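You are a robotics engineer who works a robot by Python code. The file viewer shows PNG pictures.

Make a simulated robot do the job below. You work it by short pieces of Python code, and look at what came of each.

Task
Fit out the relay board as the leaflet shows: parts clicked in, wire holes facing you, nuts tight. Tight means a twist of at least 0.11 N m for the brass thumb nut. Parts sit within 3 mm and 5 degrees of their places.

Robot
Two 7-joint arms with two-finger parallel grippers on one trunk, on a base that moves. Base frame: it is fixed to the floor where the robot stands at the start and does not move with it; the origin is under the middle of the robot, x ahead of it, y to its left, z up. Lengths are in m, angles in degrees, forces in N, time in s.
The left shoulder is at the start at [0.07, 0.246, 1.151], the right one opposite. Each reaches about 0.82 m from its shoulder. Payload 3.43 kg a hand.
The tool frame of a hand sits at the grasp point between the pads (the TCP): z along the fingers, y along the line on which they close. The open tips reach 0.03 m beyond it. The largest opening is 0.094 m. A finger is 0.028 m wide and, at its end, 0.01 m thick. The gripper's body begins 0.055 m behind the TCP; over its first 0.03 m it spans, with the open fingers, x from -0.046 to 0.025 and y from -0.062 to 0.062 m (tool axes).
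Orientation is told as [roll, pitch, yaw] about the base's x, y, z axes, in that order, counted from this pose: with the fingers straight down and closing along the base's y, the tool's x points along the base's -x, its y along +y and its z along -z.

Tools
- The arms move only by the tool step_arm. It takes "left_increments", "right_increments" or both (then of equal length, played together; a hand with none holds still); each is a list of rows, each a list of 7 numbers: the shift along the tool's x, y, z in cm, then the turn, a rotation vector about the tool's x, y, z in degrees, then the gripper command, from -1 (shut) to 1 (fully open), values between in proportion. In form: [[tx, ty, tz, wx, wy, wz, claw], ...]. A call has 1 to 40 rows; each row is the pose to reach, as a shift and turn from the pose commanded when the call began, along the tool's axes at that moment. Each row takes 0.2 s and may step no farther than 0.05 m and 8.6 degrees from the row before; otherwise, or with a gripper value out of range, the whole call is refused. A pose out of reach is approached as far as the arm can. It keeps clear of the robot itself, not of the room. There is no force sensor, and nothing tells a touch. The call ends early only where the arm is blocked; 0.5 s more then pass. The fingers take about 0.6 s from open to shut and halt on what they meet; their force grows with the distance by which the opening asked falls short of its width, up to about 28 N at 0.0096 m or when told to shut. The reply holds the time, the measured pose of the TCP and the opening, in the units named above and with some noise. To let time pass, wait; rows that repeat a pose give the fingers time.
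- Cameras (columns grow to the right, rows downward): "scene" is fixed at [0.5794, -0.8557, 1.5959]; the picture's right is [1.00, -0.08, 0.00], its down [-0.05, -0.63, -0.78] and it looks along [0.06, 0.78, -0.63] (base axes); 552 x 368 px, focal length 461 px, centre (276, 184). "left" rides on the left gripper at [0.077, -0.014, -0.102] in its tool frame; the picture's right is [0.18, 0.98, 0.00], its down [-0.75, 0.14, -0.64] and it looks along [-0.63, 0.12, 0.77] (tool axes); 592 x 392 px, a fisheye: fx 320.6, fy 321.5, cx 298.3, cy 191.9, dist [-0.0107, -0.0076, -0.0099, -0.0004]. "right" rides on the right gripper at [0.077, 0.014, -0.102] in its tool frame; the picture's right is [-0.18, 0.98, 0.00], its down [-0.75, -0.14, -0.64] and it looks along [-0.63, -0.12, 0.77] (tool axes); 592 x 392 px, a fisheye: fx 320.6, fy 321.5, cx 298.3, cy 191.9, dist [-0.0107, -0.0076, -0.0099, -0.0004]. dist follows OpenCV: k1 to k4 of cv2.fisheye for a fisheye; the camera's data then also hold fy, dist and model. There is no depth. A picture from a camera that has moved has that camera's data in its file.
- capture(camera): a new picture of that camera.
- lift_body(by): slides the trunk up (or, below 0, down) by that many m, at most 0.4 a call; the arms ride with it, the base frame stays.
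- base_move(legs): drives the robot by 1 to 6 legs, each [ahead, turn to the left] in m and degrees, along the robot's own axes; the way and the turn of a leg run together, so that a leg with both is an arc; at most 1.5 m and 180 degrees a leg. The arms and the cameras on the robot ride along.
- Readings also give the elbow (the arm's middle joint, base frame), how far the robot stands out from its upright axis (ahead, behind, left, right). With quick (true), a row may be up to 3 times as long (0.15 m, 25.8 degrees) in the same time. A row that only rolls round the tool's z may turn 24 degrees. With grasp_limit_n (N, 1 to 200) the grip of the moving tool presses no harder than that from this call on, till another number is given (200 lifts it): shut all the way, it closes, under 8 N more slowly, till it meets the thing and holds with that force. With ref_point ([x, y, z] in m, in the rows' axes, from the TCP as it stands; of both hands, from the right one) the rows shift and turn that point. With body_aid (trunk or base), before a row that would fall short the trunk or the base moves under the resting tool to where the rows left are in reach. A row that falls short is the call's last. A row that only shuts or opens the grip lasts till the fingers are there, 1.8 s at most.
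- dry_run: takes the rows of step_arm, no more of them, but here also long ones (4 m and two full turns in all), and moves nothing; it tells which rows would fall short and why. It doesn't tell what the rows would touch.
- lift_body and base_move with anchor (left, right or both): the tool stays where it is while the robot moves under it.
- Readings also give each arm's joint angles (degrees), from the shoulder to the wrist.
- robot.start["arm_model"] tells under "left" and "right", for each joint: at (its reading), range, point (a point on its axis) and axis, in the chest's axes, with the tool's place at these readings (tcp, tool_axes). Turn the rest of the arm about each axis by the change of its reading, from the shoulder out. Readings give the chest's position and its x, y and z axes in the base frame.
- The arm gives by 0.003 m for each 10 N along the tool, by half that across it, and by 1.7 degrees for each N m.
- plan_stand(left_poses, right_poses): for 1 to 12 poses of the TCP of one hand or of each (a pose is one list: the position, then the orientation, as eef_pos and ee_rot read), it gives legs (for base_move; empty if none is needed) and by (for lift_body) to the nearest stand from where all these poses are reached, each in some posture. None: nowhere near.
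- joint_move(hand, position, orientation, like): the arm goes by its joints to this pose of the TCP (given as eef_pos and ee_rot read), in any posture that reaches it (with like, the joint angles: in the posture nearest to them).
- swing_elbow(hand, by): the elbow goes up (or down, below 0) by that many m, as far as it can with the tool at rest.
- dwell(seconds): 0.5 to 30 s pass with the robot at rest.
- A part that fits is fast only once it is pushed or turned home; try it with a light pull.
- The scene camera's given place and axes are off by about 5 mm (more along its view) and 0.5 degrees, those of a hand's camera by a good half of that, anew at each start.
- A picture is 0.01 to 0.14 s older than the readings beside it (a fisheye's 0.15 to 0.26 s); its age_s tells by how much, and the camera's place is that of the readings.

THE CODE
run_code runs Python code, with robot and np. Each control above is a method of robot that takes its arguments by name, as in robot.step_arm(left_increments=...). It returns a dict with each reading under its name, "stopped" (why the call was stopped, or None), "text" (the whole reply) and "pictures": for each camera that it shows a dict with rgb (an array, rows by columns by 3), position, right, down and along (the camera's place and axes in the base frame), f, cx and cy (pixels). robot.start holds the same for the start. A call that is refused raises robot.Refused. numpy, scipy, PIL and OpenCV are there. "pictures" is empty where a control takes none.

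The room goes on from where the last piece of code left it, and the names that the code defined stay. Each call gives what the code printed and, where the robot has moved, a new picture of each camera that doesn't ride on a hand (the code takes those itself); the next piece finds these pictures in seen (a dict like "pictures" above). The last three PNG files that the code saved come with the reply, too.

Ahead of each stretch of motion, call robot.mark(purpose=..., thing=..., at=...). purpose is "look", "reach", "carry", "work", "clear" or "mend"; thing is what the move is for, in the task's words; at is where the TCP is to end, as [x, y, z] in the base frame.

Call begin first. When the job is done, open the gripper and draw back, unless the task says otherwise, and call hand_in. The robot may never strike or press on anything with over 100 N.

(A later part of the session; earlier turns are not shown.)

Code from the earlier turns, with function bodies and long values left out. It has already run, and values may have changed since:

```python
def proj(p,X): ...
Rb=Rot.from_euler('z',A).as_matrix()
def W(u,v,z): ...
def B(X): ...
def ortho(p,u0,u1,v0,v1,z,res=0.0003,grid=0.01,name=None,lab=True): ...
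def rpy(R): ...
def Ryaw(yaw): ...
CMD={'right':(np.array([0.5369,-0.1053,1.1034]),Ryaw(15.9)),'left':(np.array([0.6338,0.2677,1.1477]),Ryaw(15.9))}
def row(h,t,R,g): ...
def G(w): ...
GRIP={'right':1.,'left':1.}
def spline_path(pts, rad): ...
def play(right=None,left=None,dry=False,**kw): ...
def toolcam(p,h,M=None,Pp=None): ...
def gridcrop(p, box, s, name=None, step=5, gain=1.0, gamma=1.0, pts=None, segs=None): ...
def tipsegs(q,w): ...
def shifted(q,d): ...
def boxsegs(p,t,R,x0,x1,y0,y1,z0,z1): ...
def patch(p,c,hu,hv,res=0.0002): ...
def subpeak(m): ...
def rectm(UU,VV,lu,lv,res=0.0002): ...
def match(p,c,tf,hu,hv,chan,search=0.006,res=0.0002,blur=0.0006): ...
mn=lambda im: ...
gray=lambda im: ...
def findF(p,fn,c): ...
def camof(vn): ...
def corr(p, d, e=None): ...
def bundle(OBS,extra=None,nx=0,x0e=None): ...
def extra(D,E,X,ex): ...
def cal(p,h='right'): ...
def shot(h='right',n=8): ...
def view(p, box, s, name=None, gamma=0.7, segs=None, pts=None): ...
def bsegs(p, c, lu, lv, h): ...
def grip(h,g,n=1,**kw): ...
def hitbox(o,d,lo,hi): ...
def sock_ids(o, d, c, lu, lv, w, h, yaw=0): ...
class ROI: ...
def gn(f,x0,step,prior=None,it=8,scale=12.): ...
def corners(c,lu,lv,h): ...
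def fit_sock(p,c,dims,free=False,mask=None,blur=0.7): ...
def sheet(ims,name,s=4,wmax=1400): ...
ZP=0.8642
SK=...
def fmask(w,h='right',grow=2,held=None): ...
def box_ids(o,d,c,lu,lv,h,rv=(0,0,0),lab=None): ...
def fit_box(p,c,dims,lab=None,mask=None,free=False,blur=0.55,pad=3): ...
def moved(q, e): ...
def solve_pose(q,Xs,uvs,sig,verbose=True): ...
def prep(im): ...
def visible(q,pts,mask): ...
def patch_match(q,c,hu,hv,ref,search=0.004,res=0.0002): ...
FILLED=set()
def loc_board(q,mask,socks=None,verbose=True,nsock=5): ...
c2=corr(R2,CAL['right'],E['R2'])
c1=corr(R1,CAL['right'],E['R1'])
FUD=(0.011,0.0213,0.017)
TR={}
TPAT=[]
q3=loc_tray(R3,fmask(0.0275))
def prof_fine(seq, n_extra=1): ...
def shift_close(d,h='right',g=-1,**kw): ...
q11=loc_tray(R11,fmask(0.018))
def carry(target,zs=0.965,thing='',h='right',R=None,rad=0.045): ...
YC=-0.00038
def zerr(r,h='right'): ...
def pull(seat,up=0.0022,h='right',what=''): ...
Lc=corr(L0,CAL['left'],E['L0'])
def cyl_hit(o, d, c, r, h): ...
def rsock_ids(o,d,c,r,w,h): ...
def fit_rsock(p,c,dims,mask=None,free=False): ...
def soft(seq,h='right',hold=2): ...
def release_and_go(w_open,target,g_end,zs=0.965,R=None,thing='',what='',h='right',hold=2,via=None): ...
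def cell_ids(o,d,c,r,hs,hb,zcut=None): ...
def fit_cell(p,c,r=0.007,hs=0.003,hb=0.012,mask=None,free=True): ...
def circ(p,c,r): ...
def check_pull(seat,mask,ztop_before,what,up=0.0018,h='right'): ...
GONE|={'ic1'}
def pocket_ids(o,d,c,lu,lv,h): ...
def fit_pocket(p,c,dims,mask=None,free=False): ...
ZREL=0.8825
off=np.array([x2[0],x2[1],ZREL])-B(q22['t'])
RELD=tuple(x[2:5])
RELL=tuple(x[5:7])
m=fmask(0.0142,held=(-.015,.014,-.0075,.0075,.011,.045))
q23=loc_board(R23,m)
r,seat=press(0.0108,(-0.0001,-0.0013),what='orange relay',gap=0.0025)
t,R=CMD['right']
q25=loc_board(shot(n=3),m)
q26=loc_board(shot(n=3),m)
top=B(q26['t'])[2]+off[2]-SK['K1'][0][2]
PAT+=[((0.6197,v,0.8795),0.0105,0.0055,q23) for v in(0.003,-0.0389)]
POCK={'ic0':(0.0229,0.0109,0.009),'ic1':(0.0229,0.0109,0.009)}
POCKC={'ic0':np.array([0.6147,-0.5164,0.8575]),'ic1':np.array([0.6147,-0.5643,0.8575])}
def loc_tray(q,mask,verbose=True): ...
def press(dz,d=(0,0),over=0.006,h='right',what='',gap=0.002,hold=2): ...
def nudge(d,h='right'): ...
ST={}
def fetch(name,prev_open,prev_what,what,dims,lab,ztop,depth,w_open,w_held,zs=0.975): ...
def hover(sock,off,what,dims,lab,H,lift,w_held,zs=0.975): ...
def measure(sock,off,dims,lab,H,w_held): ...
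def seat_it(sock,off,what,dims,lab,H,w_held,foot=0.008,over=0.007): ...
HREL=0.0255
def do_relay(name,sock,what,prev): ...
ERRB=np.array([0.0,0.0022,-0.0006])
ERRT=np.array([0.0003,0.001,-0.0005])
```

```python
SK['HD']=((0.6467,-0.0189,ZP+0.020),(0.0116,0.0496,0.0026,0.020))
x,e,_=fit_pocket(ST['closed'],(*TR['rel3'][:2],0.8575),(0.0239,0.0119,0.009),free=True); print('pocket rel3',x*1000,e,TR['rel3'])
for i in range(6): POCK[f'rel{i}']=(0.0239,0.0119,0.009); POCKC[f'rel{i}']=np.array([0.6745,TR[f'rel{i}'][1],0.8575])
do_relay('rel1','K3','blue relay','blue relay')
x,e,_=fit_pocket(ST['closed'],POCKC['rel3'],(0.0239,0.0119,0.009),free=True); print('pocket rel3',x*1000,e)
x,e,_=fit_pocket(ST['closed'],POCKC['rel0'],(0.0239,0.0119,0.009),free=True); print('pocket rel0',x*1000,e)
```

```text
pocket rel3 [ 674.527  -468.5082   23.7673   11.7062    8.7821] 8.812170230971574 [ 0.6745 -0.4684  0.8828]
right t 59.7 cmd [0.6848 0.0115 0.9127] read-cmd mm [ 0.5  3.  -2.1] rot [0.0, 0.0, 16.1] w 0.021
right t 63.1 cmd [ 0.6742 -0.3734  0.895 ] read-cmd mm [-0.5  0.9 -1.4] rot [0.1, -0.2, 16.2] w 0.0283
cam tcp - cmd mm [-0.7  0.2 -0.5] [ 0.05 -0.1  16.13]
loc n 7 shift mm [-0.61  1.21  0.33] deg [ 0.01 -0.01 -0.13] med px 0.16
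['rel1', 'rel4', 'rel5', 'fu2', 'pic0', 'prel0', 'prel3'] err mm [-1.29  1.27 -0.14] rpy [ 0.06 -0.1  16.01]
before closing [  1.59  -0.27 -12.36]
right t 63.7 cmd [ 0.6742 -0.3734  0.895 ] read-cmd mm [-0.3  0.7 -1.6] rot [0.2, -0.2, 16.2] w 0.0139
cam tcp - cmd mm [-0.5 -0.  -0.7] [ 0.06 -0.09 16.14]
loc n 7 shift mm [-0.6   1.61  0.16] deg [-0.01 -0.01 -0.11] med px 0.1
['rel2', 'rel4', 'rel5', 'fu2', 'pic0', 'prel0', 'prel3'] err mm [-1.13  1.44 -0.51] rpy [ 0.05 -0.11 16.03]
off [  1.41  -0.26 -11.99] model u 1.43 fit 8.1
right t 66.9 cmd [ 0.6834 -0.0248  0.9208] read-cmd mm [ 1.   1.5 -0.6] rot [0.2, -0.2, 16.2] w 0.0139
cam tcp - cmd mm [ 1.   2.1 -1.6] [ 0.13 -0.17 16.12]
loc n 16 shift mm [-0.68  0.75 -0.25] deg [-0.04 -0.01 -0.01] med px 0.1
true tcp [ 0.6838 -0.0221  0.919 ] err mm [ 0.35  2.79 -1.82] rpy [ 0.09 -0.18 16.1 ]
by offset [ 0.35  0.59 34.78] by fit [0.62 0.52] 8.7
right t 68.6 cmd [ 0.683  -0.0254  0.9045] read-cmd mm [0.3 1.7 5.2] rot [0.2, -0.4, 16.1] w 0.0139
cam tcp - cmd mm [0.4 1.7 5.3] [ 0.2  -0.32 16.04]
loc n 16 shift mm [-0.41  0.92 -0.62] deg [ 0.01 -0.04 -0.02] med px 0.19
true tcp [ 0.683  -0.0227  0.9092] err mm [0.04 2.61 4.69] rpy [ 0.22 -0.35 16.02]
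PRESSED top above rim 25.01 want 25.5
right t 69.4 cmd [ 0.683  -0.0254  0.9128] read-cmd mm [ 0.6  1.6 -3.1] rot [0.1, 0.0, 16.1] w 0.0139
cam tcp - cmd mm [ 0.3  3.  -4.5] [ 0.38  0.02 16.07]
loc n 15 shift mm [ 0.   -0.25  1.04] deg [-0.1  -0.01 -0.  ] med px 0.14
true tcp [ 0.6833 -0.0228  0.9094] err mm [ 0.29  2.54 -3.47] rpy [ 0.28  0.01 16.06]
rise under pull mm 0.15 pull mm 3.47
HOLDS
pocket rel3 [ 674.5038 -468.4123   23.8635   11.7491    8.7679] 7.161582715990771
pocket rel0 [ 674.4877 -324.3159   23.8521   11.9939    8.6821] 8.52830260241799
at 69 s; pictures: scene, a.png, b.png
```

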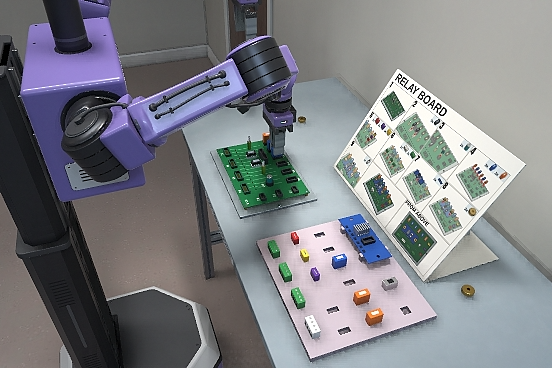

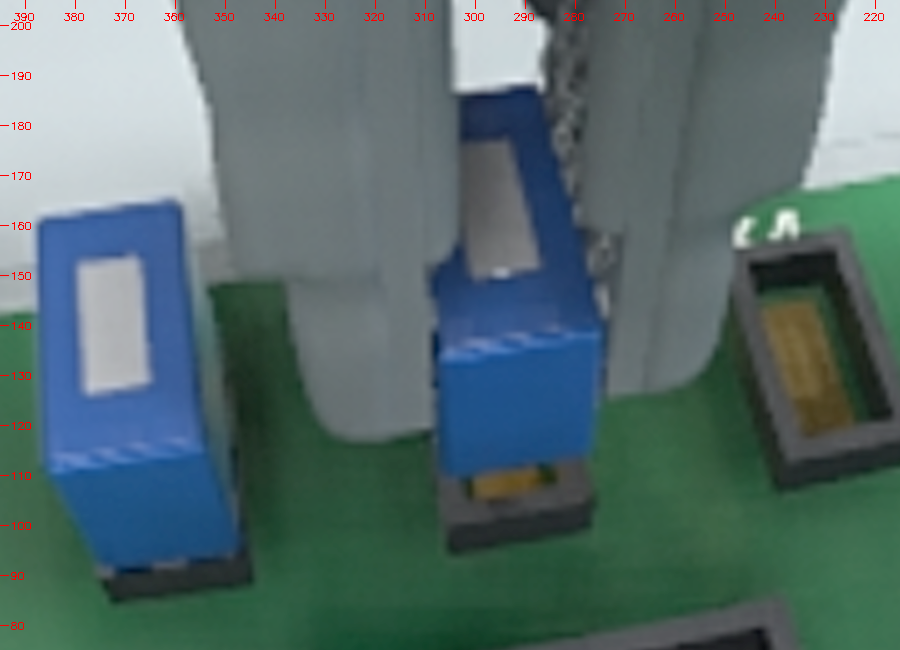

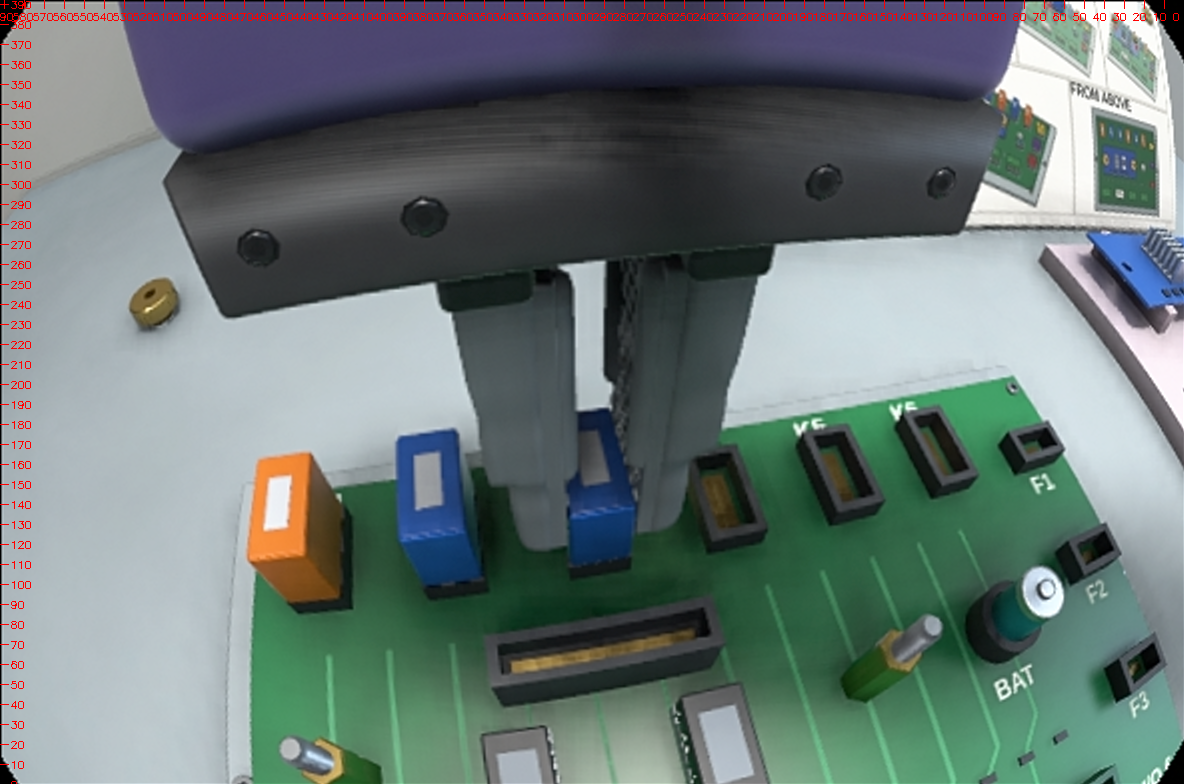

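```python
HREL=0.0253
if do_relay('rel4','K4','orange relay','blue relay'):
    print('-----'); do_relay('rel2','K5','blue relay','orange relay')
```

```text
right t 69.9 cmd [ 0.683  -0.0254  0.9128] read-cmd mm [ 0.6 -0.2 -1.2] rot [0.2, -0.1, 16.1] w 0.0207
right t 73.7 cmd [ 0.6742 -0.5175  0.895 ] read-cmd mm [ 0.9  0.3 -1.1] rot [0.0, 0.0, 16.1] w 0.0285
cam tcp - cmd mm [ 0.1  1.  -0.6] [-0.06 -0.03 16.17]
loc n 5 shift mm [0.06 0.1  2.04] deg [ 0.03  0.   -0.06] med px 0.19
['rel2', 'rel4', 'pic1', 'prel1', 'prel3'] err mm [0.15 1.12 1.39] rpy [-0.03 -0.03 16.11]
before closing [  0.15  -0.12 -13.89]
right t 74.2 cmd [ 0.6742 -0.5175  0.895 ] read-cmd mm [ 0.2  0.7 -0. ] rot [0.0, 0.0, 16.1] w 0.0138
cam tcp - cmd mm [-0.6  1.5  0.6] [ 0.04 -0.06 16.1 ]
loc n 5 shift mm [ 0.57 -0.19 -0.45] deg [ 0.01 -0.01 -0.03] med px 0.15
['rel2', 'rel5', 'pic1', 'prel1', 'prel3'] err mm [0.   1.31 0.14] rpy [ 0.05 -0.07 16.06]
off [  0.09  -0.19 -12.64] model u 0.3 fit 10.1
right t 77.9 cmd [ 0.6848 -0.0609  0.9212] read-cmd mm [ 0.9  1.6 -0. ] rot [0.0, 0.0, 16.1] w 0.0138
cam tcp - cmd mm [0.1 2.1 0. ] [ 0.04 -0.06 16.15]
loc n 14 shift mm [-0.48  0.1  -0.8 ] deg [ 0.02 -0.01 -0.05] med px 0.14
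true tcp [ 0.6844 -0.0588  0.9205] err mm [-0.42  2.15 -0.76] rpy [ 0.06 -0.07 16.11]
by offset [-0.42 -0.05 35.64] by fit [-0.29 -0.14] 9.9
right t 79.4 cmd [ 0.6851 -0.0609  0.9039] read-cmd mm [-0.7  1.2  6.8] rot [0.1, -0.2, 16.1] w 0.0138
cam tcp - cmd mm [-1.1  1.6  6.1] [ 0.13 -0.15 16.17]
loc n 14 shift mm [ 0.86  0.74 -0.07] deg [-0.08 -0.04 -0.05] med px 0.16
true tcp [ 0.6849 -0.0587  0.91  ] err mm [-0.19  2.14  6.07] rpy [ 0.04 -0.19 16.12]
PRESSED top above rim 25.13 want 25.3
right t 80.1 cmd [ 0.6851 -0.0609  0.9125] read-cmd mm [-0.5  1.2 -1.7] rot [0.0, -0.1, 16.1] w 0.0138
cam tcp - cmd mm [ 1.1  2.1 -3. ] [ 0.09 -0.05 16.14]
loc n 14 shift mm [-1.18  0.27  0.42] deg [-0.09 -0.02 -0.02] med px 0.14
true tcp [ 0.685  -0.0587  0.91  ] err mm [-0.09  2.16 -2.52] rpy [-0.   -0.07 16.12]
rise under pull mm 0.04 pull mm 2.52
HOLDS
-----
right t 80.7 cmd [ 0.6851 -0.0609  0.9125] read-cmd mm [-0.1  2.   0.6] rot [0.0, -0.1, 16.1] w 0.0209
right t 83.8 cmd [ 0.6742 -0.4214  0.895 ] read-cmd mm [ 2.   2.  -2.3] rot [-0.1, -0.1, 16.2] w 0.0283
cam tcp - cmd mm [ 0.9  1.8 -0.9] [-0.03  0.07 16.23]
loc n 9 shift mm [0.21 0.22 2.29] deg [ 0.04  0.01 -0.09] med px 0.15
['rel2', 'rel5', 'fu2', 'pic0', 'pic1', 'prel0', 'prel1', 'prel3', 'prel4'] err mm [1.08 1.94 1.37] rpy [ 0.02  0.09 16.14]
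before closing [ -0.78  -0.94 -13.87]
right t 84.4 cmd [ 0.6742 -0.4214  0.895 ] read-cmd mm [ 2.1  1.9 -2.3] rot [-0.1, -0.1, 16.2] w 0.0138
cam tcp - cmd mm [ 1.   1.8 -1. ] [-0.01  0.05 16.23]
loc n 7 shift mm [-0.07 -0.2   0.34] deg [ 0.   -0.02 -0.1 ] med px 0.13
['rel5', 'fu2', 'pic0', 'pic1', 'prel0', 'prel1', 'prel4'] err mm [ 0.98  1.43 -0.61] rpy [-0.01  0.03 16.13]
off [ -0.6   -0.1  -11.89] model u -0.68 fit 7.9
right t 87.5 cmd [ 0.6855 -0.0971  0.9205] read-cmd mm [-0.3  0.1  0.7] rot [-0.1, -0.1, 16.2] w 0.0138
cam tcp - cmd mm [ 0.2  2.2 -0.2] [-0.    0.06 16.22]
loc n 10 shift mm [-0.79 -1.48  0.41] deg [-0.02 -0.03 -0.06] med px 0.12
true tcp [ 0.6849 -0.0964  0.9208] err mm [-0.58  0.64  0.28] rpy [-0.02  0.03 16.16]
by offset [-0.58 -1.56 36.68] by fit [-0.27 -1.81] 8.7
right t 89.2 cmd [ 0.6859 -0.0955  0.9021] read-cmd mm [1.1 1.  7.6] rot [-0.2, -0.1, 16.2] w 0.0138
cam tcp - cmd mm [-0.5  0.8  7.4] [-0.11 -0.05 16.17]
loc n 10 shift mm [ 0.26  0.22 -0.74] deg [-0.03 -0.03  0.01] med px 0.19
true tcp [ 0.6858 -0.0946  0.9088] err mm [-0.15  0.94  6.7 ] rpy [-0.14 -0.09 16.19]
PRESSED top above rim 24.71 want 25.3
right t 89.9 cmd [ 0.6859 -0.0955  0.9103] read-cmd mm [ 1.2  1.  -0.6] rot [-0.1, 0.0, 16.2] w 0.0138
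cam tcp - cmd mm [-0.   0.8 -0.3] [-0.07 -0.02 16.19]
loc n 10 shift mm [-0.12  0.14 -1.23] deg [-0.04 -0.02  0.01] med px 0.15
true tcp [ 0.6858 -0.0946  0.9089] err mm [-0.1   0.9  -1.47] rpy [-0.1  -0.04 16.2 ]
rise under pull mm 0.05 pull mm 1.47
HOLDS
at 90 s; pictures: scene, a.png, b.png
```

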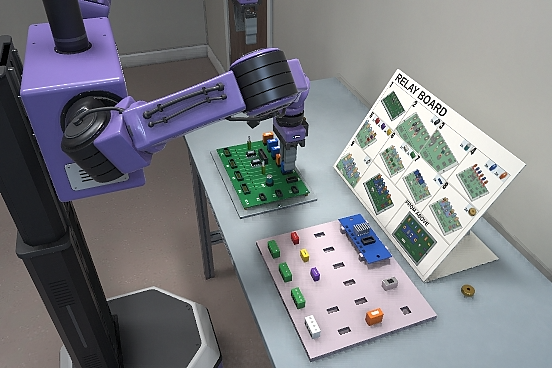

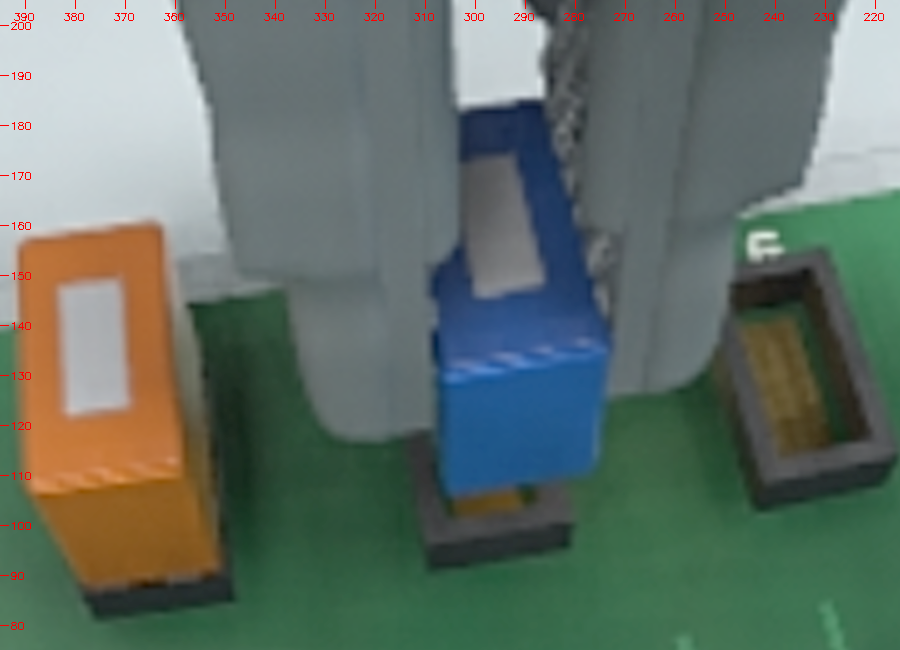

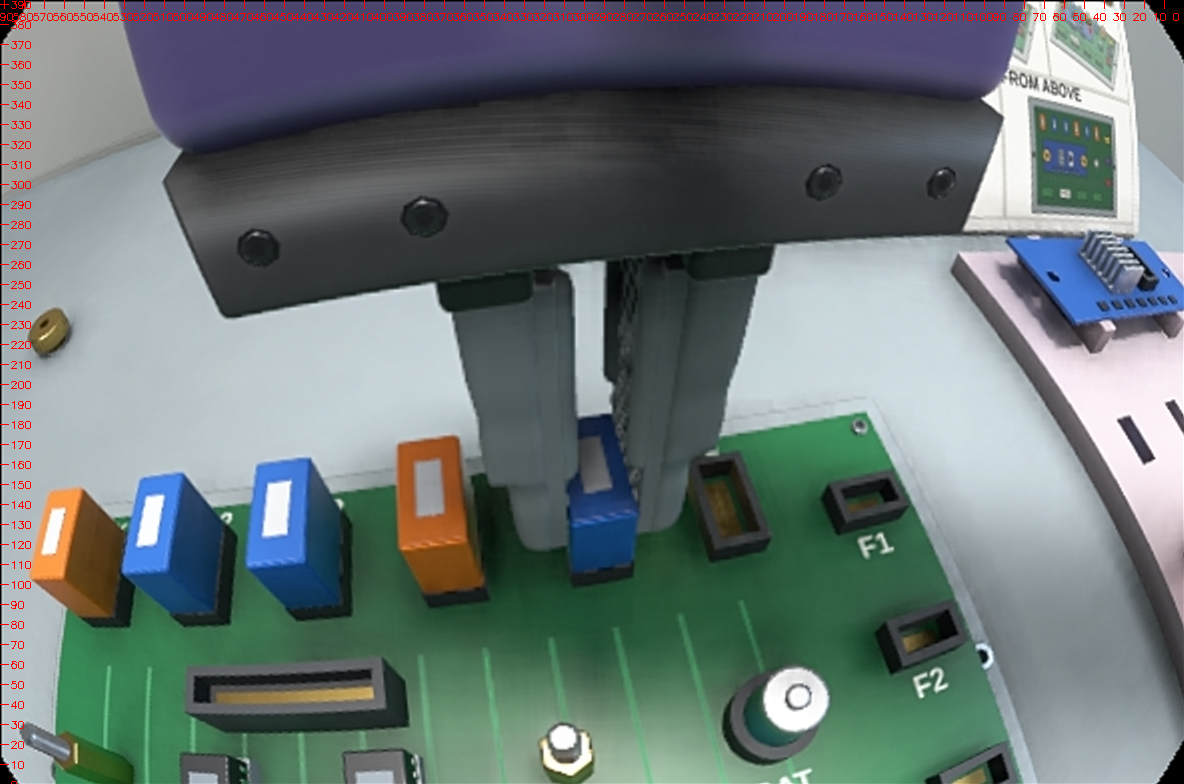

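```python
q5=ST['q']
for k in ('K2','K3','K4'):
    Y,sc=findF(q5,'rel',np.array(SK[k][0])+[0,0,0.0253]); print(k,(Y-SK[k][0])*1000,sc); PAT.append((tuple(Y),0.0095,0.005,q5))
PAT+=[((u,v,ZP),0.004,0.007,q5) for u,v in[(0.665,-0.171)]]+[((0.7048,-0.1838,ZP+.001),0.004,0.004,q5)]
ok=do_relay('rel5','K6','orange relay','blue relay')
ims=[]
for nm,q,ks in (('c2',c2,(0,1,2)),('q3',q3,(1,2)),('q11',q11,(2,))):
    for k in ks:
        x,e,im=fit_box(q,TR[f'fu{k}'],FUD,(0.003,0.011),free=True,pad=2); ims.append(im); print(nm,k,np.round(x*1000,2),round(e,1))
sheet(ims,'c.png',5)
```

```text
K2 [ 0.3085  0.143  25.3   ] 0.9786889
K3 [-0.235 -0.064 25.3  ] 0.97845984
K4 [ 0.1792  0.01   25.3   ] 0.98635876
right t 90.5 cmd [ 0.6859 -0.0955  0.9103] read-cmd mm [ 1.4  1.8 -1.7] rot [-0.1, 0.0, 16.2] w 0.0208
right t 94.1 cmd [ 0.6742 -0.5656  0.895 ] read-cmd mm [ 1.1  0.9 -1.6] rot [0.2, 0.2, 16.1] w 0.0279
cam tcp - cmd mm [ 0.9  1.6 -1.8] [ 0.13  0.22 16.16]
loc n 4 shift mm [-0.08  0.3   2.98] deg [-0.02  0.01  0.02] med px 0.12
['rel5', 'prel2', 'prel3', 'prel4'] err mm [0.84 1.9  1.15] rpy [ 0.11  0.23 16.18]
before closing [ -0.54  -0.9  -13.65]
right t 94.6 cmd [ 0.6742 -0.5656  0.895 ] read-cmd mm [ 1.2  0.9 -2. ] rot [0.2, 0.2, 16.1] w 0.0138
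cam tcp - cmd mm [ 1.   1.5 -2.1] [ 0.14  0.23 16.16]
loc n 3 shift mm [-0.23  0.24  0.87] deg [ 0. -0. -0.] med px 0.02
['prel2', 'prel3', 'prel4'] err mm [ 0.75  1.74 -1.27] rpy [ 0.14  0.23 16.16]
off [ -0.35  -0.1  -11.23] model u -0.45 fit 9.6
right t 98.1 cmd [ 0.6853 -0.1331  0.9198] read-cmd mm [ 0.8  0.3 -3.1] rot [0.2, 0.1, 16.1] w 0.0138
cam tcp - cmd mm [ 0.5  0.1 -3.1] [ 0.11  0.16 16.13]
loc n 12 shift mm [-0.37  0.22  0.29] deg [-0.02 -0.04  0.01] med px 0.13
true tcp [ 0.6855 -0.1328  0.9171] err mm [ 0.24  0.26 -2.72] rpy [ 0.09  0.12 16.14]
by offset [ 0.24 -1.94 33.68] by fit [ 0.55 -2.13] 10.3
right t 99.0 cmd [ 0.6849 -0.1313  0.9198] read-cmd mm [ 1.8 -0.9 -1.2] rot [0.2, 0.1, 16.1] w 0.0138
cam tcp - cmd mm [ 1.2  0.6 -1.9] [ 0.16  0.18 16.23]
loc n 13 shift mm [-0.27  0.46 -0.18] deg [-0.01 -0.03 -0.05] med px 0.15
true tcp [ 0.6859 -0.1303  0.9178] err mm [ 0.94  0.93 -2.05] rpy [ 0.15  0.14 16.18]
by offset [ 0.59  0.56 34.35] by fit [0.91 0.38] 10.0
right t 100.7 cmd [ 0.6843 -0.1317  0.9038] read-cmd mm [ 1.2 -0.1  5. ] rot [0.0, -0.1, 16.2] w 0.0138
cam tcp - cmd mm [0.7 1.1 5. ] [ 0.05 -0.01 16.08]
loc n 13 shift mm [-0.26 -0.19 -0.41] deg [ 0.   -0.05  0.04] med px 0.16
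true tcp [ 0.6848 -0.1307  0.9085] err mm [0.57 0.96 4.68] rpy [ 0.05 -0.06 16.12]
PRESSED top above rim 25.02 want 25.3
right t 101.4 cmd [ 0.6843 -0.1317  0.9123] read-cmd mm [ 1.3 -0.1 -3.5] rot [-0.1, 0.1, 16.1] w 0.0138
cam tcp - cmd mm [ 2.2  1.3 -3.2] [ 0.04  0.24 16.22]
loc n 12 shift mm [-1.49 -0.23 -0.73] deg [-0.01 -0.03 -0.07] med px 0.18
true tcp [ 0.685  -0.1307  0.9084] err mm [ 0.77  1.   -3.92] rpy [ 0.03  0.21 16.15]
rise under pull mm -0.07 pull mm 3.92
HOLDS
c2 0 [ 614.58 -324.27   10.82   21.29   17.36    2.51   11.83] 13.4
c2 1 [ 614.45 -378.62   10.91   21.12   17.02    3.26   11.81] 12.1
c2 2 [ 614.61 -432.53   10.75   21.23   17.33    1.81   11.56] 13.0
q3 1 [ 614.45 -378.76   10.74   21.19   17.46    3.15   11.87] 13.3
q3 2 [ 614.52 -432.59   10.83   21.04   17.29    1.93   11.05] 12.7
q11 2 [ 614.59 -432.41   10.92   21.12   17.45    1.85   11.47] 11.9
at 101 s; pictures: scene, a.png, b.png, c.png
```

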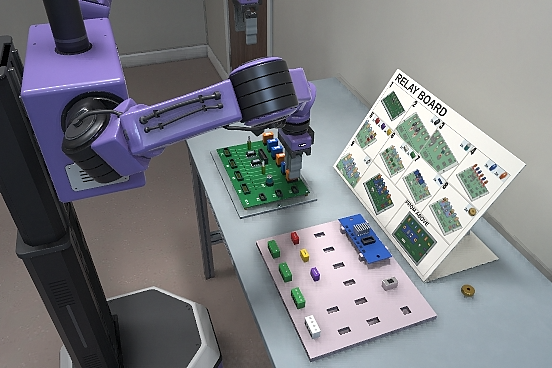

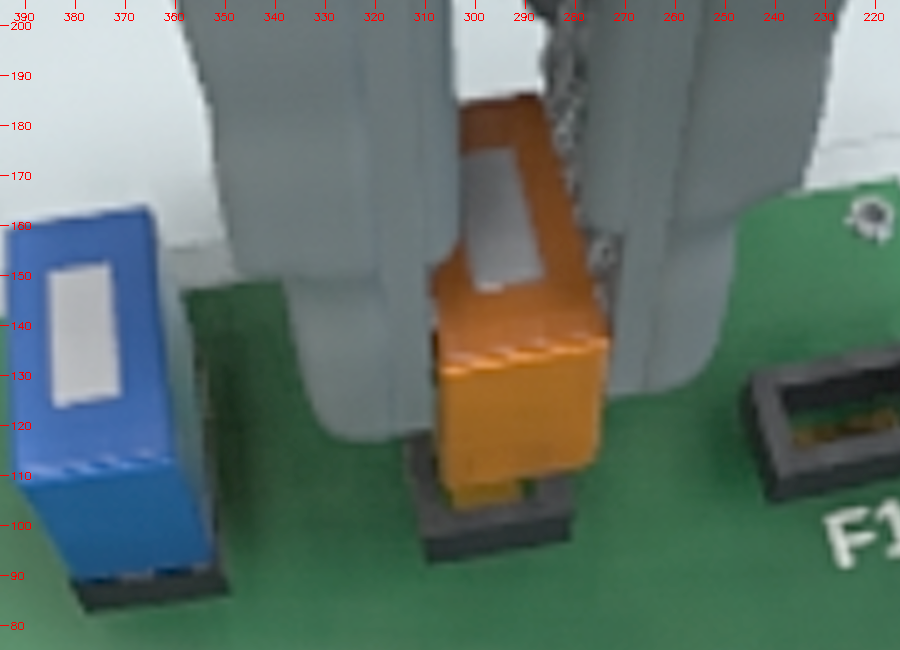

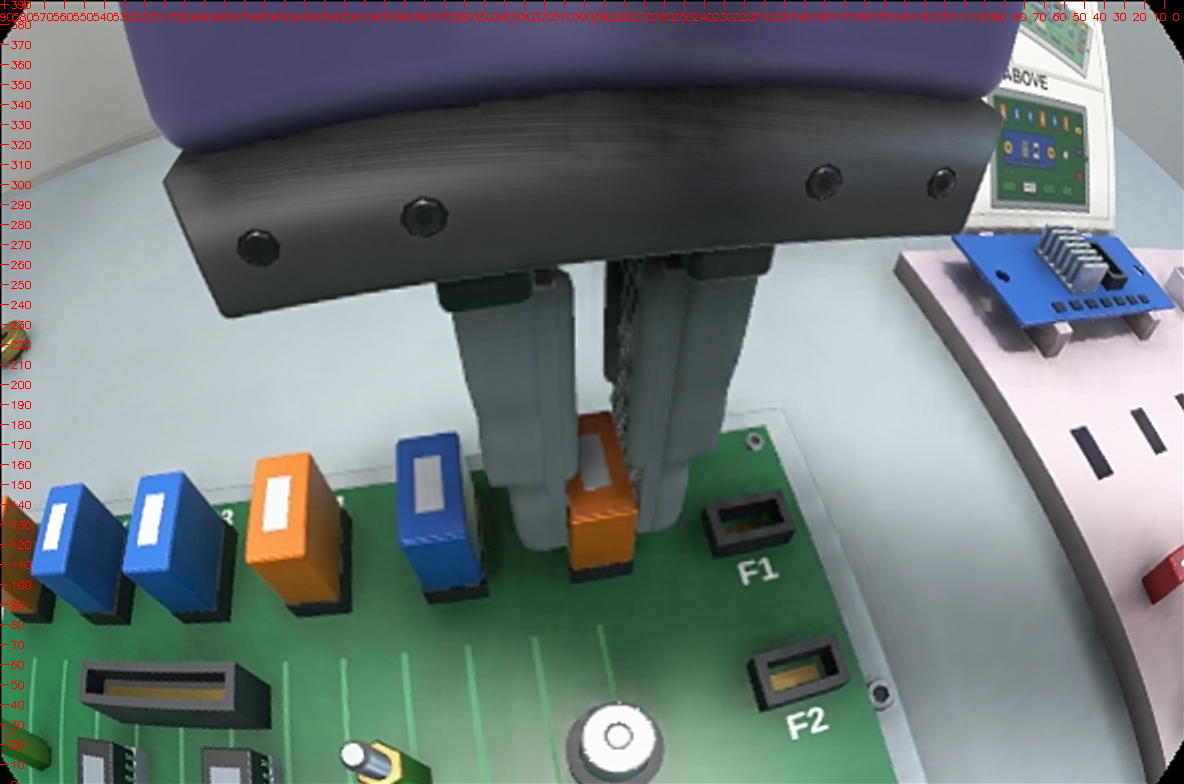

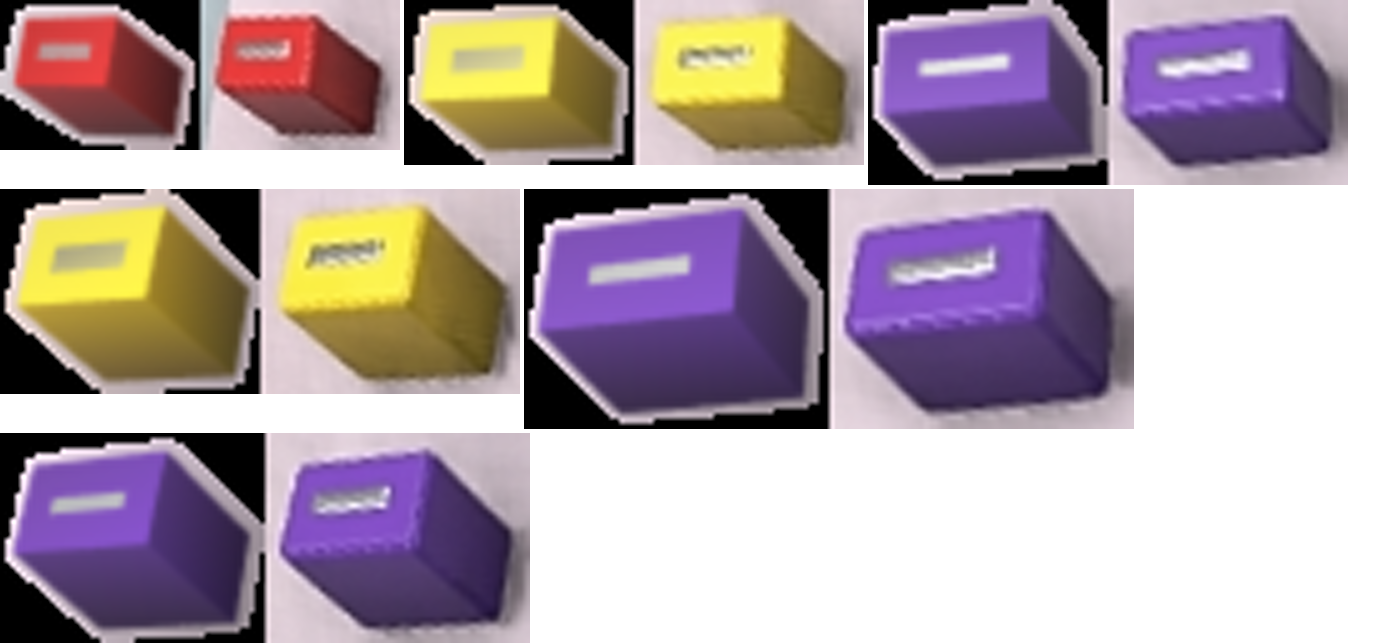

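```python
FUD=(0.0109,0.0211,0.0174); FUL=(0.0025,0.0117); HF=0.0176
TR['fu0']=np.array([0.61455,-0.3243,0.875]); TR['fu1']=np.array([0.6145,-0.3785,0.875]); TR['fu2']=np.array([0.61455,-0.4325,0.875])
ERRB=np.array([0.0,0.0009,-0.0008]); ERRT=np.array([0.0004,0.0013,-0.0005])
off=fetch('fu1',0.021,'orange relay','yellow fuse',FUD,FUL,0.875,0.013,0.034,0.0205)
view(ST['closed'],(215,85,395,215),5,'a.png',segs=bsegs(ST['closed'],B(ST['closed']['t'])+off,*FUD))
hover('F1',off,'yellow fuse',FUD,FUL,HF,0.0105,0.0205,zs=0.965)
view(ST['q'],(215,75,395,205),5,'b.png',segs=bsegs(ST['q'],B(ST['q']['t'])+off,*FUD))
```

```text
right t 102.2 cmd [ 0.6843 -0.1317  0.9123] read-cmd mm [ 1.8  2.  -1.8] rot [-0.1, 0.1, 16.2] w 0.021
right t 105.0 cmd [ 0.6141 -0.3798  0.8885] read-cmd mm [ 0.6  1.  -0.5] rot [0.1, -0.1, 16.2] w 0.0344
cam tcp - cmd mm [0.2 1.2 0.2] [ 0.08  0.01 16.25]
loc n 9 shift mm [-0.19  0.3   0.06] deg [-0.11 -0.07 -0.14] med px 0.16
['te0', 'te1', 'te2', 'fu0', 'pic0', 'pic1', 'prel1', 'prel4', 'prel5'] err mm [0.14 1.16 0.35] rpy [-0.03 -0.06 16.11]
before closing [  0.26   0.14 -13.85]
right t 105.5 cmd [ 0.6141 -0.3798  0.8885] read-cmd mm [ 0.9  1.1 -0.7] rot [0.1, -0.1, 16.2] w 0.0208
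cam tcp - cmd mm [ 0.6  1.4 -0. ] [ 0.07  0.01 16.27]
loc n 10 shift mm [-0.11  0.37 -0.86] deg [-0.08 -0.11 -0.13] med px 0.22
['te0', 'te1', 'te2', 'fu0', 'fu2', 'pic0', 'pic1', 'prel0', 'prel4', 'prel5'] err mm [ 0.63  1.42 -0.73] rpy [-0.   -0.09 16.14]
off [  0.18  -0.19 -12.77] model u -0.23 fit 9.5
right t 108.0 cmd [ 0.6768 -0.1717  0.9139] read-cmd mm [-0.4  0.5  1.3] rot [0.1, -0.1, 16.2] w 0.0208
cam tcp - cmd mm [-0.7  2.3  0.7] [ 0.1  -0.07 16.24]
loc n 11 shift mm [ 0.82 -0.09 -1.42] deg [ 0.   -0.03 -0.02] med px 0.21
true tcp [ 0.677  -0.1695  0.9132] err mm [ 0.21  2.17 -0.67] rpy [ 0.1  -0.1  16.22]
by offset [ 0.21  1.27 28.23] by fit [0.24 1.03] 11.7
at 108 s; pictures: scene, a.png, b.png
```

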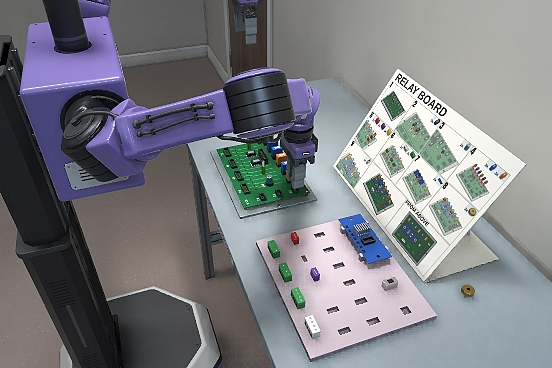

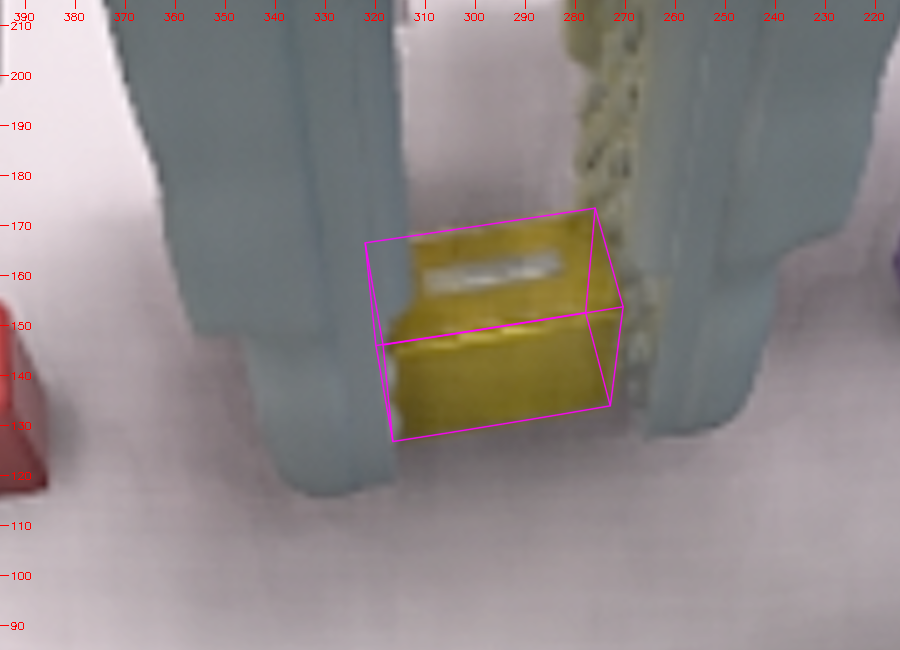

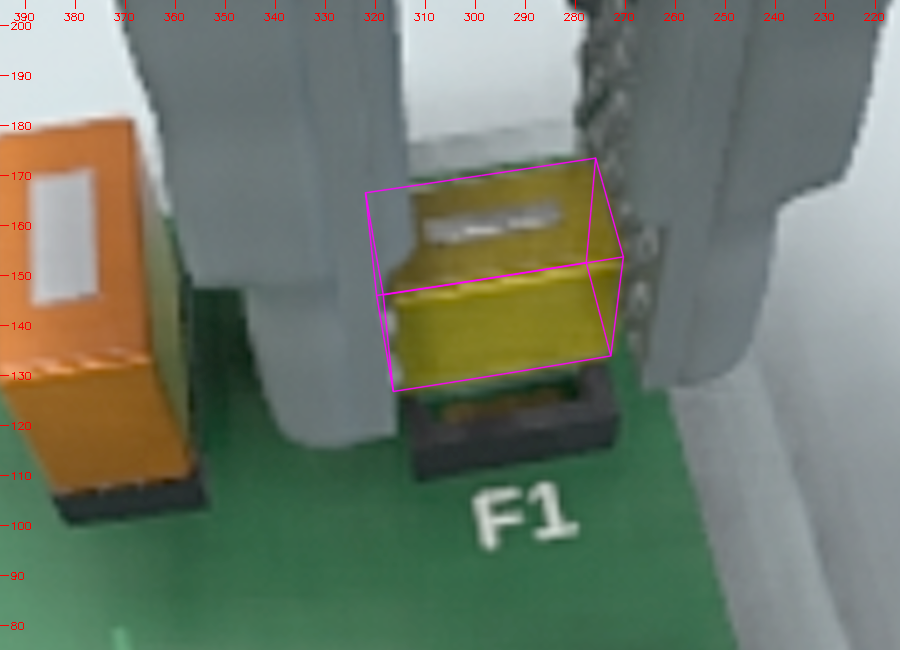

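```python
q=ST['q']
for k in ('F1','F2'):
    x,e,_=fit_sock(q,*SK[k],mask=ST['m'],blur=.55); x2,e2,_=fit_sock(q5,*SK[k],blur=.55); print(k,(x-SK[k][0][:2])*1000,e,(x2-SK[k][0][:2])*1000,e2)
    if k=='F1': dd=((x+x2)/2-SK[k][0][:2])
assert np.abs(dd).max()<0.0007
ST['d']=ST['d']-dd
ok=seat_it('F1',off,'yellow fuse',FUD,FUL,HF,0.0205)
view(ST['q'],(0,0,592,392),2,'b.png',gamma=0.9)
```

```text
F1 [ 0.4127 -0.0281] 9.887324443295155 [-0.0407 -0.0991] 16.877955856013457
F2 [ 0.3264 -0.2646] 10.32716534197499 [ 0.2389 -0.1203] 10.951756230261596
right t 109.8 cmd [ 0.6767 -0.1728  0.8962] read-cmd mm [0.9 1.4 6.5] rot [0.1, -0.1, 16.1] w 0.0208
cam tcp - cmd mm [-0.1  2.9  5.4] [ 0.12 -0.07 16.2 ]
loc n 10 shift mm [ 0.34 -0.48  0.6 ] deg [-0.01 -0.05 -0.06] med px 0.29
true tcp [ 0.677  -0.1705  0.9023] err mm [0.27 2.35 6.09] rpy [ 0.11 -0.12 16.14]
PRESSED top above rim 17.36 want 17.6
right t 110.6 cmd [ 0.6767 -0.1728  0.9048] read-cmd mm [ 1.   1.4 -2. ] rot [0.1, 0.0, 16.2] w 0.0208
cam tcp - cmd mm [ 0.4  1.9 -1.1] [ 0.16  0.01 16.12]
loc n 10 shift mm [-0.19  0.51 -1.29] deg [-0.03 -0.03 -0.  ] med px 0.27
true tcp [ 0.6771 -0.1705  0.9024] err mm [ 0.32  2.31 -2.38] rpy [ 0.13 -0.03 16.12]
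rise under pull mm 0.09 pull mm 2.38
HOLDS
at 111 s; pictures: scene, b.png
```

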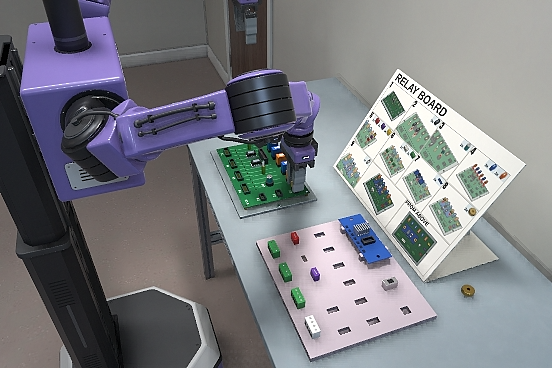

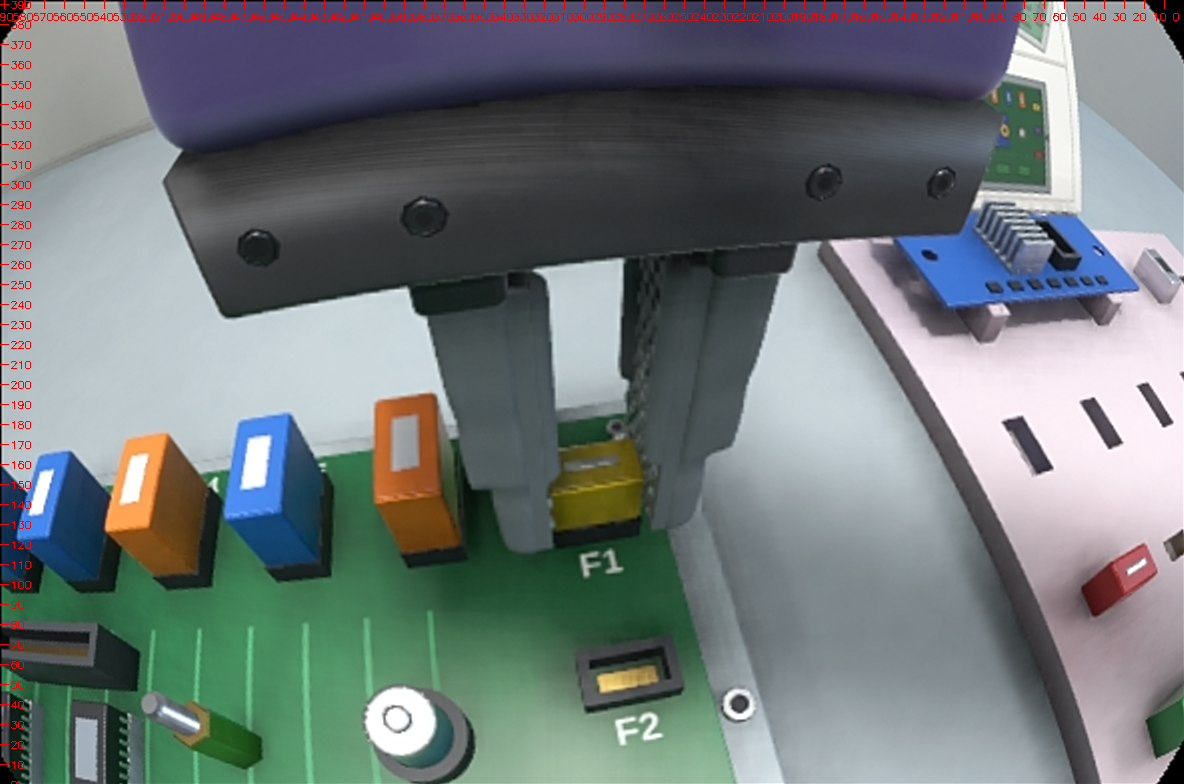

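```python
def upd(k,x): SK[k]=((float(x[0]),float(x[1]),SK[k][0][2]),SK[k][1])
upd('F2',np.array(SK['F2'][0][:2])+[0.00025,-0.00018])
ERRB=np.array([0.0,0.0015,-0.0008]); HF=0.0174
def do_fuse(name,sock,what,prev,prev_open):
    off=fetch(name,prev_open,prev,what,FUD,FUL,0.875,0.013,0.034,0.0207,zs=0.96)
    hover(sock,off,what,FUD,FUL,HF,0.0105,0.0207,zs=0.96)
    x,e,_=fit_sock(ST['q'],*SK[sock],mask=ST['m'],blur=.55); dd=x-SK[sock][0][:2]; print('direct',dd*1000,e); assert np.abs(dd).max()<0.0008
    ST['d']=ST['d']-dd/2
    view(ST['q'],(215,75,395,205),5,'a.png')
    ok=seat_it(sock,off,what,FUD,FUL,HF,0.0207)
    view(ST['q'],(0,0,592,392),2,'b.png',gamma=0.9); return ok
if do_fuse('fu2','F2','purple fuse','yellow fuse',0.027):
    qF2=ST['q']; x,e,_=fit_sock(qF2,*SK['F3'],blur=.55); print('F3',(x-SK['F3'][0][:2])*1000,e); upd('F3',x)
    print('-----'); ok=do_fuse('fu0','F3','red fuse','purple fuse',0.027)
```

```text
right t 111.1 cmd [ 0.6767 -0.1728  0.9048] read-cmd mm [ 0.9  1.  -1. ] rot [0.1, 0.0, 16.2] w 0.0269
right t 114.2 cmd [ 0.6142 -0.4338  0.8885] read-cmd mm [ 1.3 -0.2 -0.1] rot [0.1, -0.2, 15.8] w 0.0339
cam tcp - cmd mm [ 0.9  1.2 -2.2] [ 0.07 -0.09 15.81]
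loc n 9 shift mm [-0.72 -1.28  0.77] deg [-0.03 -0.09 -0.09] med px 0.17
['te0', 'te1', 'te2', 'fu0', 'fu2', 'pic0', 'pic1', 'prel0', 'prel5'] err mm [ 0.36 -0.28 -1.31] rpy [ 0.04 -0.17 15.73]
before closing [  0.04   1.58 -12.19]
right t 114.8 cmd [ 0.6142 -0.4318  0.8885] read-cmd mm [ 0.6 -0.6 -1.9] rot [0.1, -0.1, 15.8] w 0.0209
cam tcp - cmd mm [ 0.4 -1.1 -1. ] [ 0.03 -0.07 15.95]
loc n 9 shift mm [-0.04  2.06 -0.04] deg [-0.01 -0.1  -0.22] med px 0.23
['te0', 'te1', 'te2', 'fu0', 'pic0', 'pic1', 'prel0', 'prel1', 'prel5'] err mm [ 0.5   0.61 -0.9 ] rpy [ 0.02 -0.18 15.74]
off [  0.52  -0.49 -12.6 ] model u -0.1 fit 8.8
right t 117.5 cmd [ 0.6347 -0.172   0.9135] read-cmd mm [ 0.7  1.4 -1.3] rot [0.1, -0.2, 15.8] w 0.0209
cam tcp - cmd mm [ 1.4  2.4 -1. ] [ 0.05 -0.13 15.82]
loc n 23 shift mm [-0.61  1.35  0.44] deg [-0.06  0.3  -0.11] med px 0.31
true tcp [ 0.6349 -0.1685  0.9125] err mm [ 0.16  3.51 -1.  ] rpy [-0.01  0.17 15.71]
by offset [ 0.16  2.01 27.7 ] by fit [0.18 2.04] 10.8
direct [0.0062 0.1455] 3.808065782563329
right t 119.2 cmd [ 0.6346 -0.1738  0.8962] read-cmd mm [-0.3  2.4  6.2] rot [0.0, -0.4, 15.8] w 0.0209
cam tcp - cmd mm [0.4 3.1 5.5] [ 0.18 -0.31 15.9 ]
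loc n 20 shift mm [0.62 0.44 0.79] deg [-0.12  0.39 -0.08] med px 0.27
true tcp [ 0.6349 -0.1706  0.902 ] err mm [0.29 3.19 5.78] rpy [ 0.06  0.08 15.81]
PRESSED top above rim 17.17 want 17.4
right t 120.0 cmd [ 0.6346 -0.1738  0.9048] read-cmd mm [-0.1  2.2 -2.3] rot [0.3, 0.1, 15.9] w 0.0209
cam tcp - cmd mm [ 0.3  2.9 -2.1] [ 0.31  0.05 15.96]
loc n 20 shift mm [ 0.82  0.93 -0.17] deg [-0.27  0.33 -0.16] med px 0.28
true tcp [ 0.635  -0.1707  0.9021] err mm [ 0.44  3.18 -2.66] rpy [ 0.04  0.38 15.8 ]
rise under pull mm 0.14 pull mm 2.66
HOLDS
F3 [ 0.1565 -0.2608] 9.189832311854655
-----
right t 120.5 cmd [ 0.6346 -0.1738  0.9048] read-cmd mm [ 1.8  0.1 -0.4] rot [0.4, 0.1, 15.8] w 0.0268
right t 122.7 cmd [ 0.6142 -0.3256  0.8885] read-cmd mm [ 1.5  0.3 -2.1] rot [0.0, 0.0, 15.9] w 0.0342
cam tcp - cmd mm [ 0.8  0.2 -0.3] [-0.06  0.14 15.94]
loc n 8 shift mm [ 0.26  1.29 -0.62] deg [-0.16 -0.06 -0.16] med px 0.15
['te0', 'te1', 'fu0', 'pic0', 'prel0', 'prel3', 'prel4', 'prel5'] err mm [ 1.09  0.99 -0.77] rpy [-0.23  0.08 15.78]
before closing [ -0.69   0.31 -12.73]
right t 123.3 cmd [ 0.6142 -0.3256  0.8885] read-cmd mm [ 2.   0.5 -2.4] rot [0.0, 0.0, 15.9] w 0.0211
cam tcp - cmd mm [ 1.2  0.4 -0.7] [-0.06  0.15 15.95]
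loc n 7 shift mm [-0.24  1.1  -0.17] deg [-0.09 -0.07 -0.2 ] med px 0.13
['te0', 'te1', 'pic0', 'prel2', 'prel3', 'prel4', 'prel5'] err mm [ 1.04  1.07 -0.74] rpy [-0.15  0.08 15.75]
off [ -0.3   -0.51 -12.76] model u -0.64 fit 9.4
right t 125.6 cmd [ 0.5935 -0.172   0.9137] read-cmd mm [-0.4  2.  -0.5] rot [0.0, 0.0, 15.9] w 0.0211
cam tcp - cmd mm [ 0.5  1.8 -0.6] [-0.07  0.09 15.82]
loc n 23 shift mm [-0.22  0.32 -0.62] deg [-0.07  0.07  0.01] med px 0.25
true tcp [ 0.5936 -0.17    0.9124] err mm [ 0.13  1.99 -1.26] rpy [-0.14  0.16 15.82]
by offset [ 0.13  0.49 27.44] by fit [0.3  0.51] 10.2
direct [ 0.1242 -0.0448] 5.831977641514026
right t 127.1 cmd [ 0.5934 -0.1724  0.8966] read-cmd mm [-0.8  0.2  5.6] rot [-0.1, -0.3, 15.9] w 0.0211
cam tcp - cmd mm [0.4 1.3 5.8] [-0.24 -0.18 15.81]
loc n 22 shift mm [-0.26  1.02 -0.01] deg [-0.02  0.06  0.05] med px 0.32
true tcp [ 0.5934 -0.1701  0.9023] err mm [0.04 2.37 5.69] rpy [-0.26 -0.12 15.87]
PRESSED top above rim 17.35 want 17.4
right t 128.1 cmd [ 0.5934 -0.1724  0.9054] read-cmd mm [-0.5  0.1 -3. ] rot [-0.1, 0.1, 15.9] w 0.0211
cam tcp - cmd mm [ 0.5  2.5 -2.3] [-0.07  0.19 15.9 ]
loc n 22 shift mm [-0.16 -0.13 -0.69] deg [-0.02  0.03 -0.02] med px 0.24
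true tcp [ 0.5936 -0.1702  0.9023] err mm [ 0.28  2.26 -3.03] rpy [-0.1   0.22 15.88]
rise under pull mm 0.04 pull mm 3.03
HOLDS
at 128 s; pictures: scene, a.png, b.png
```

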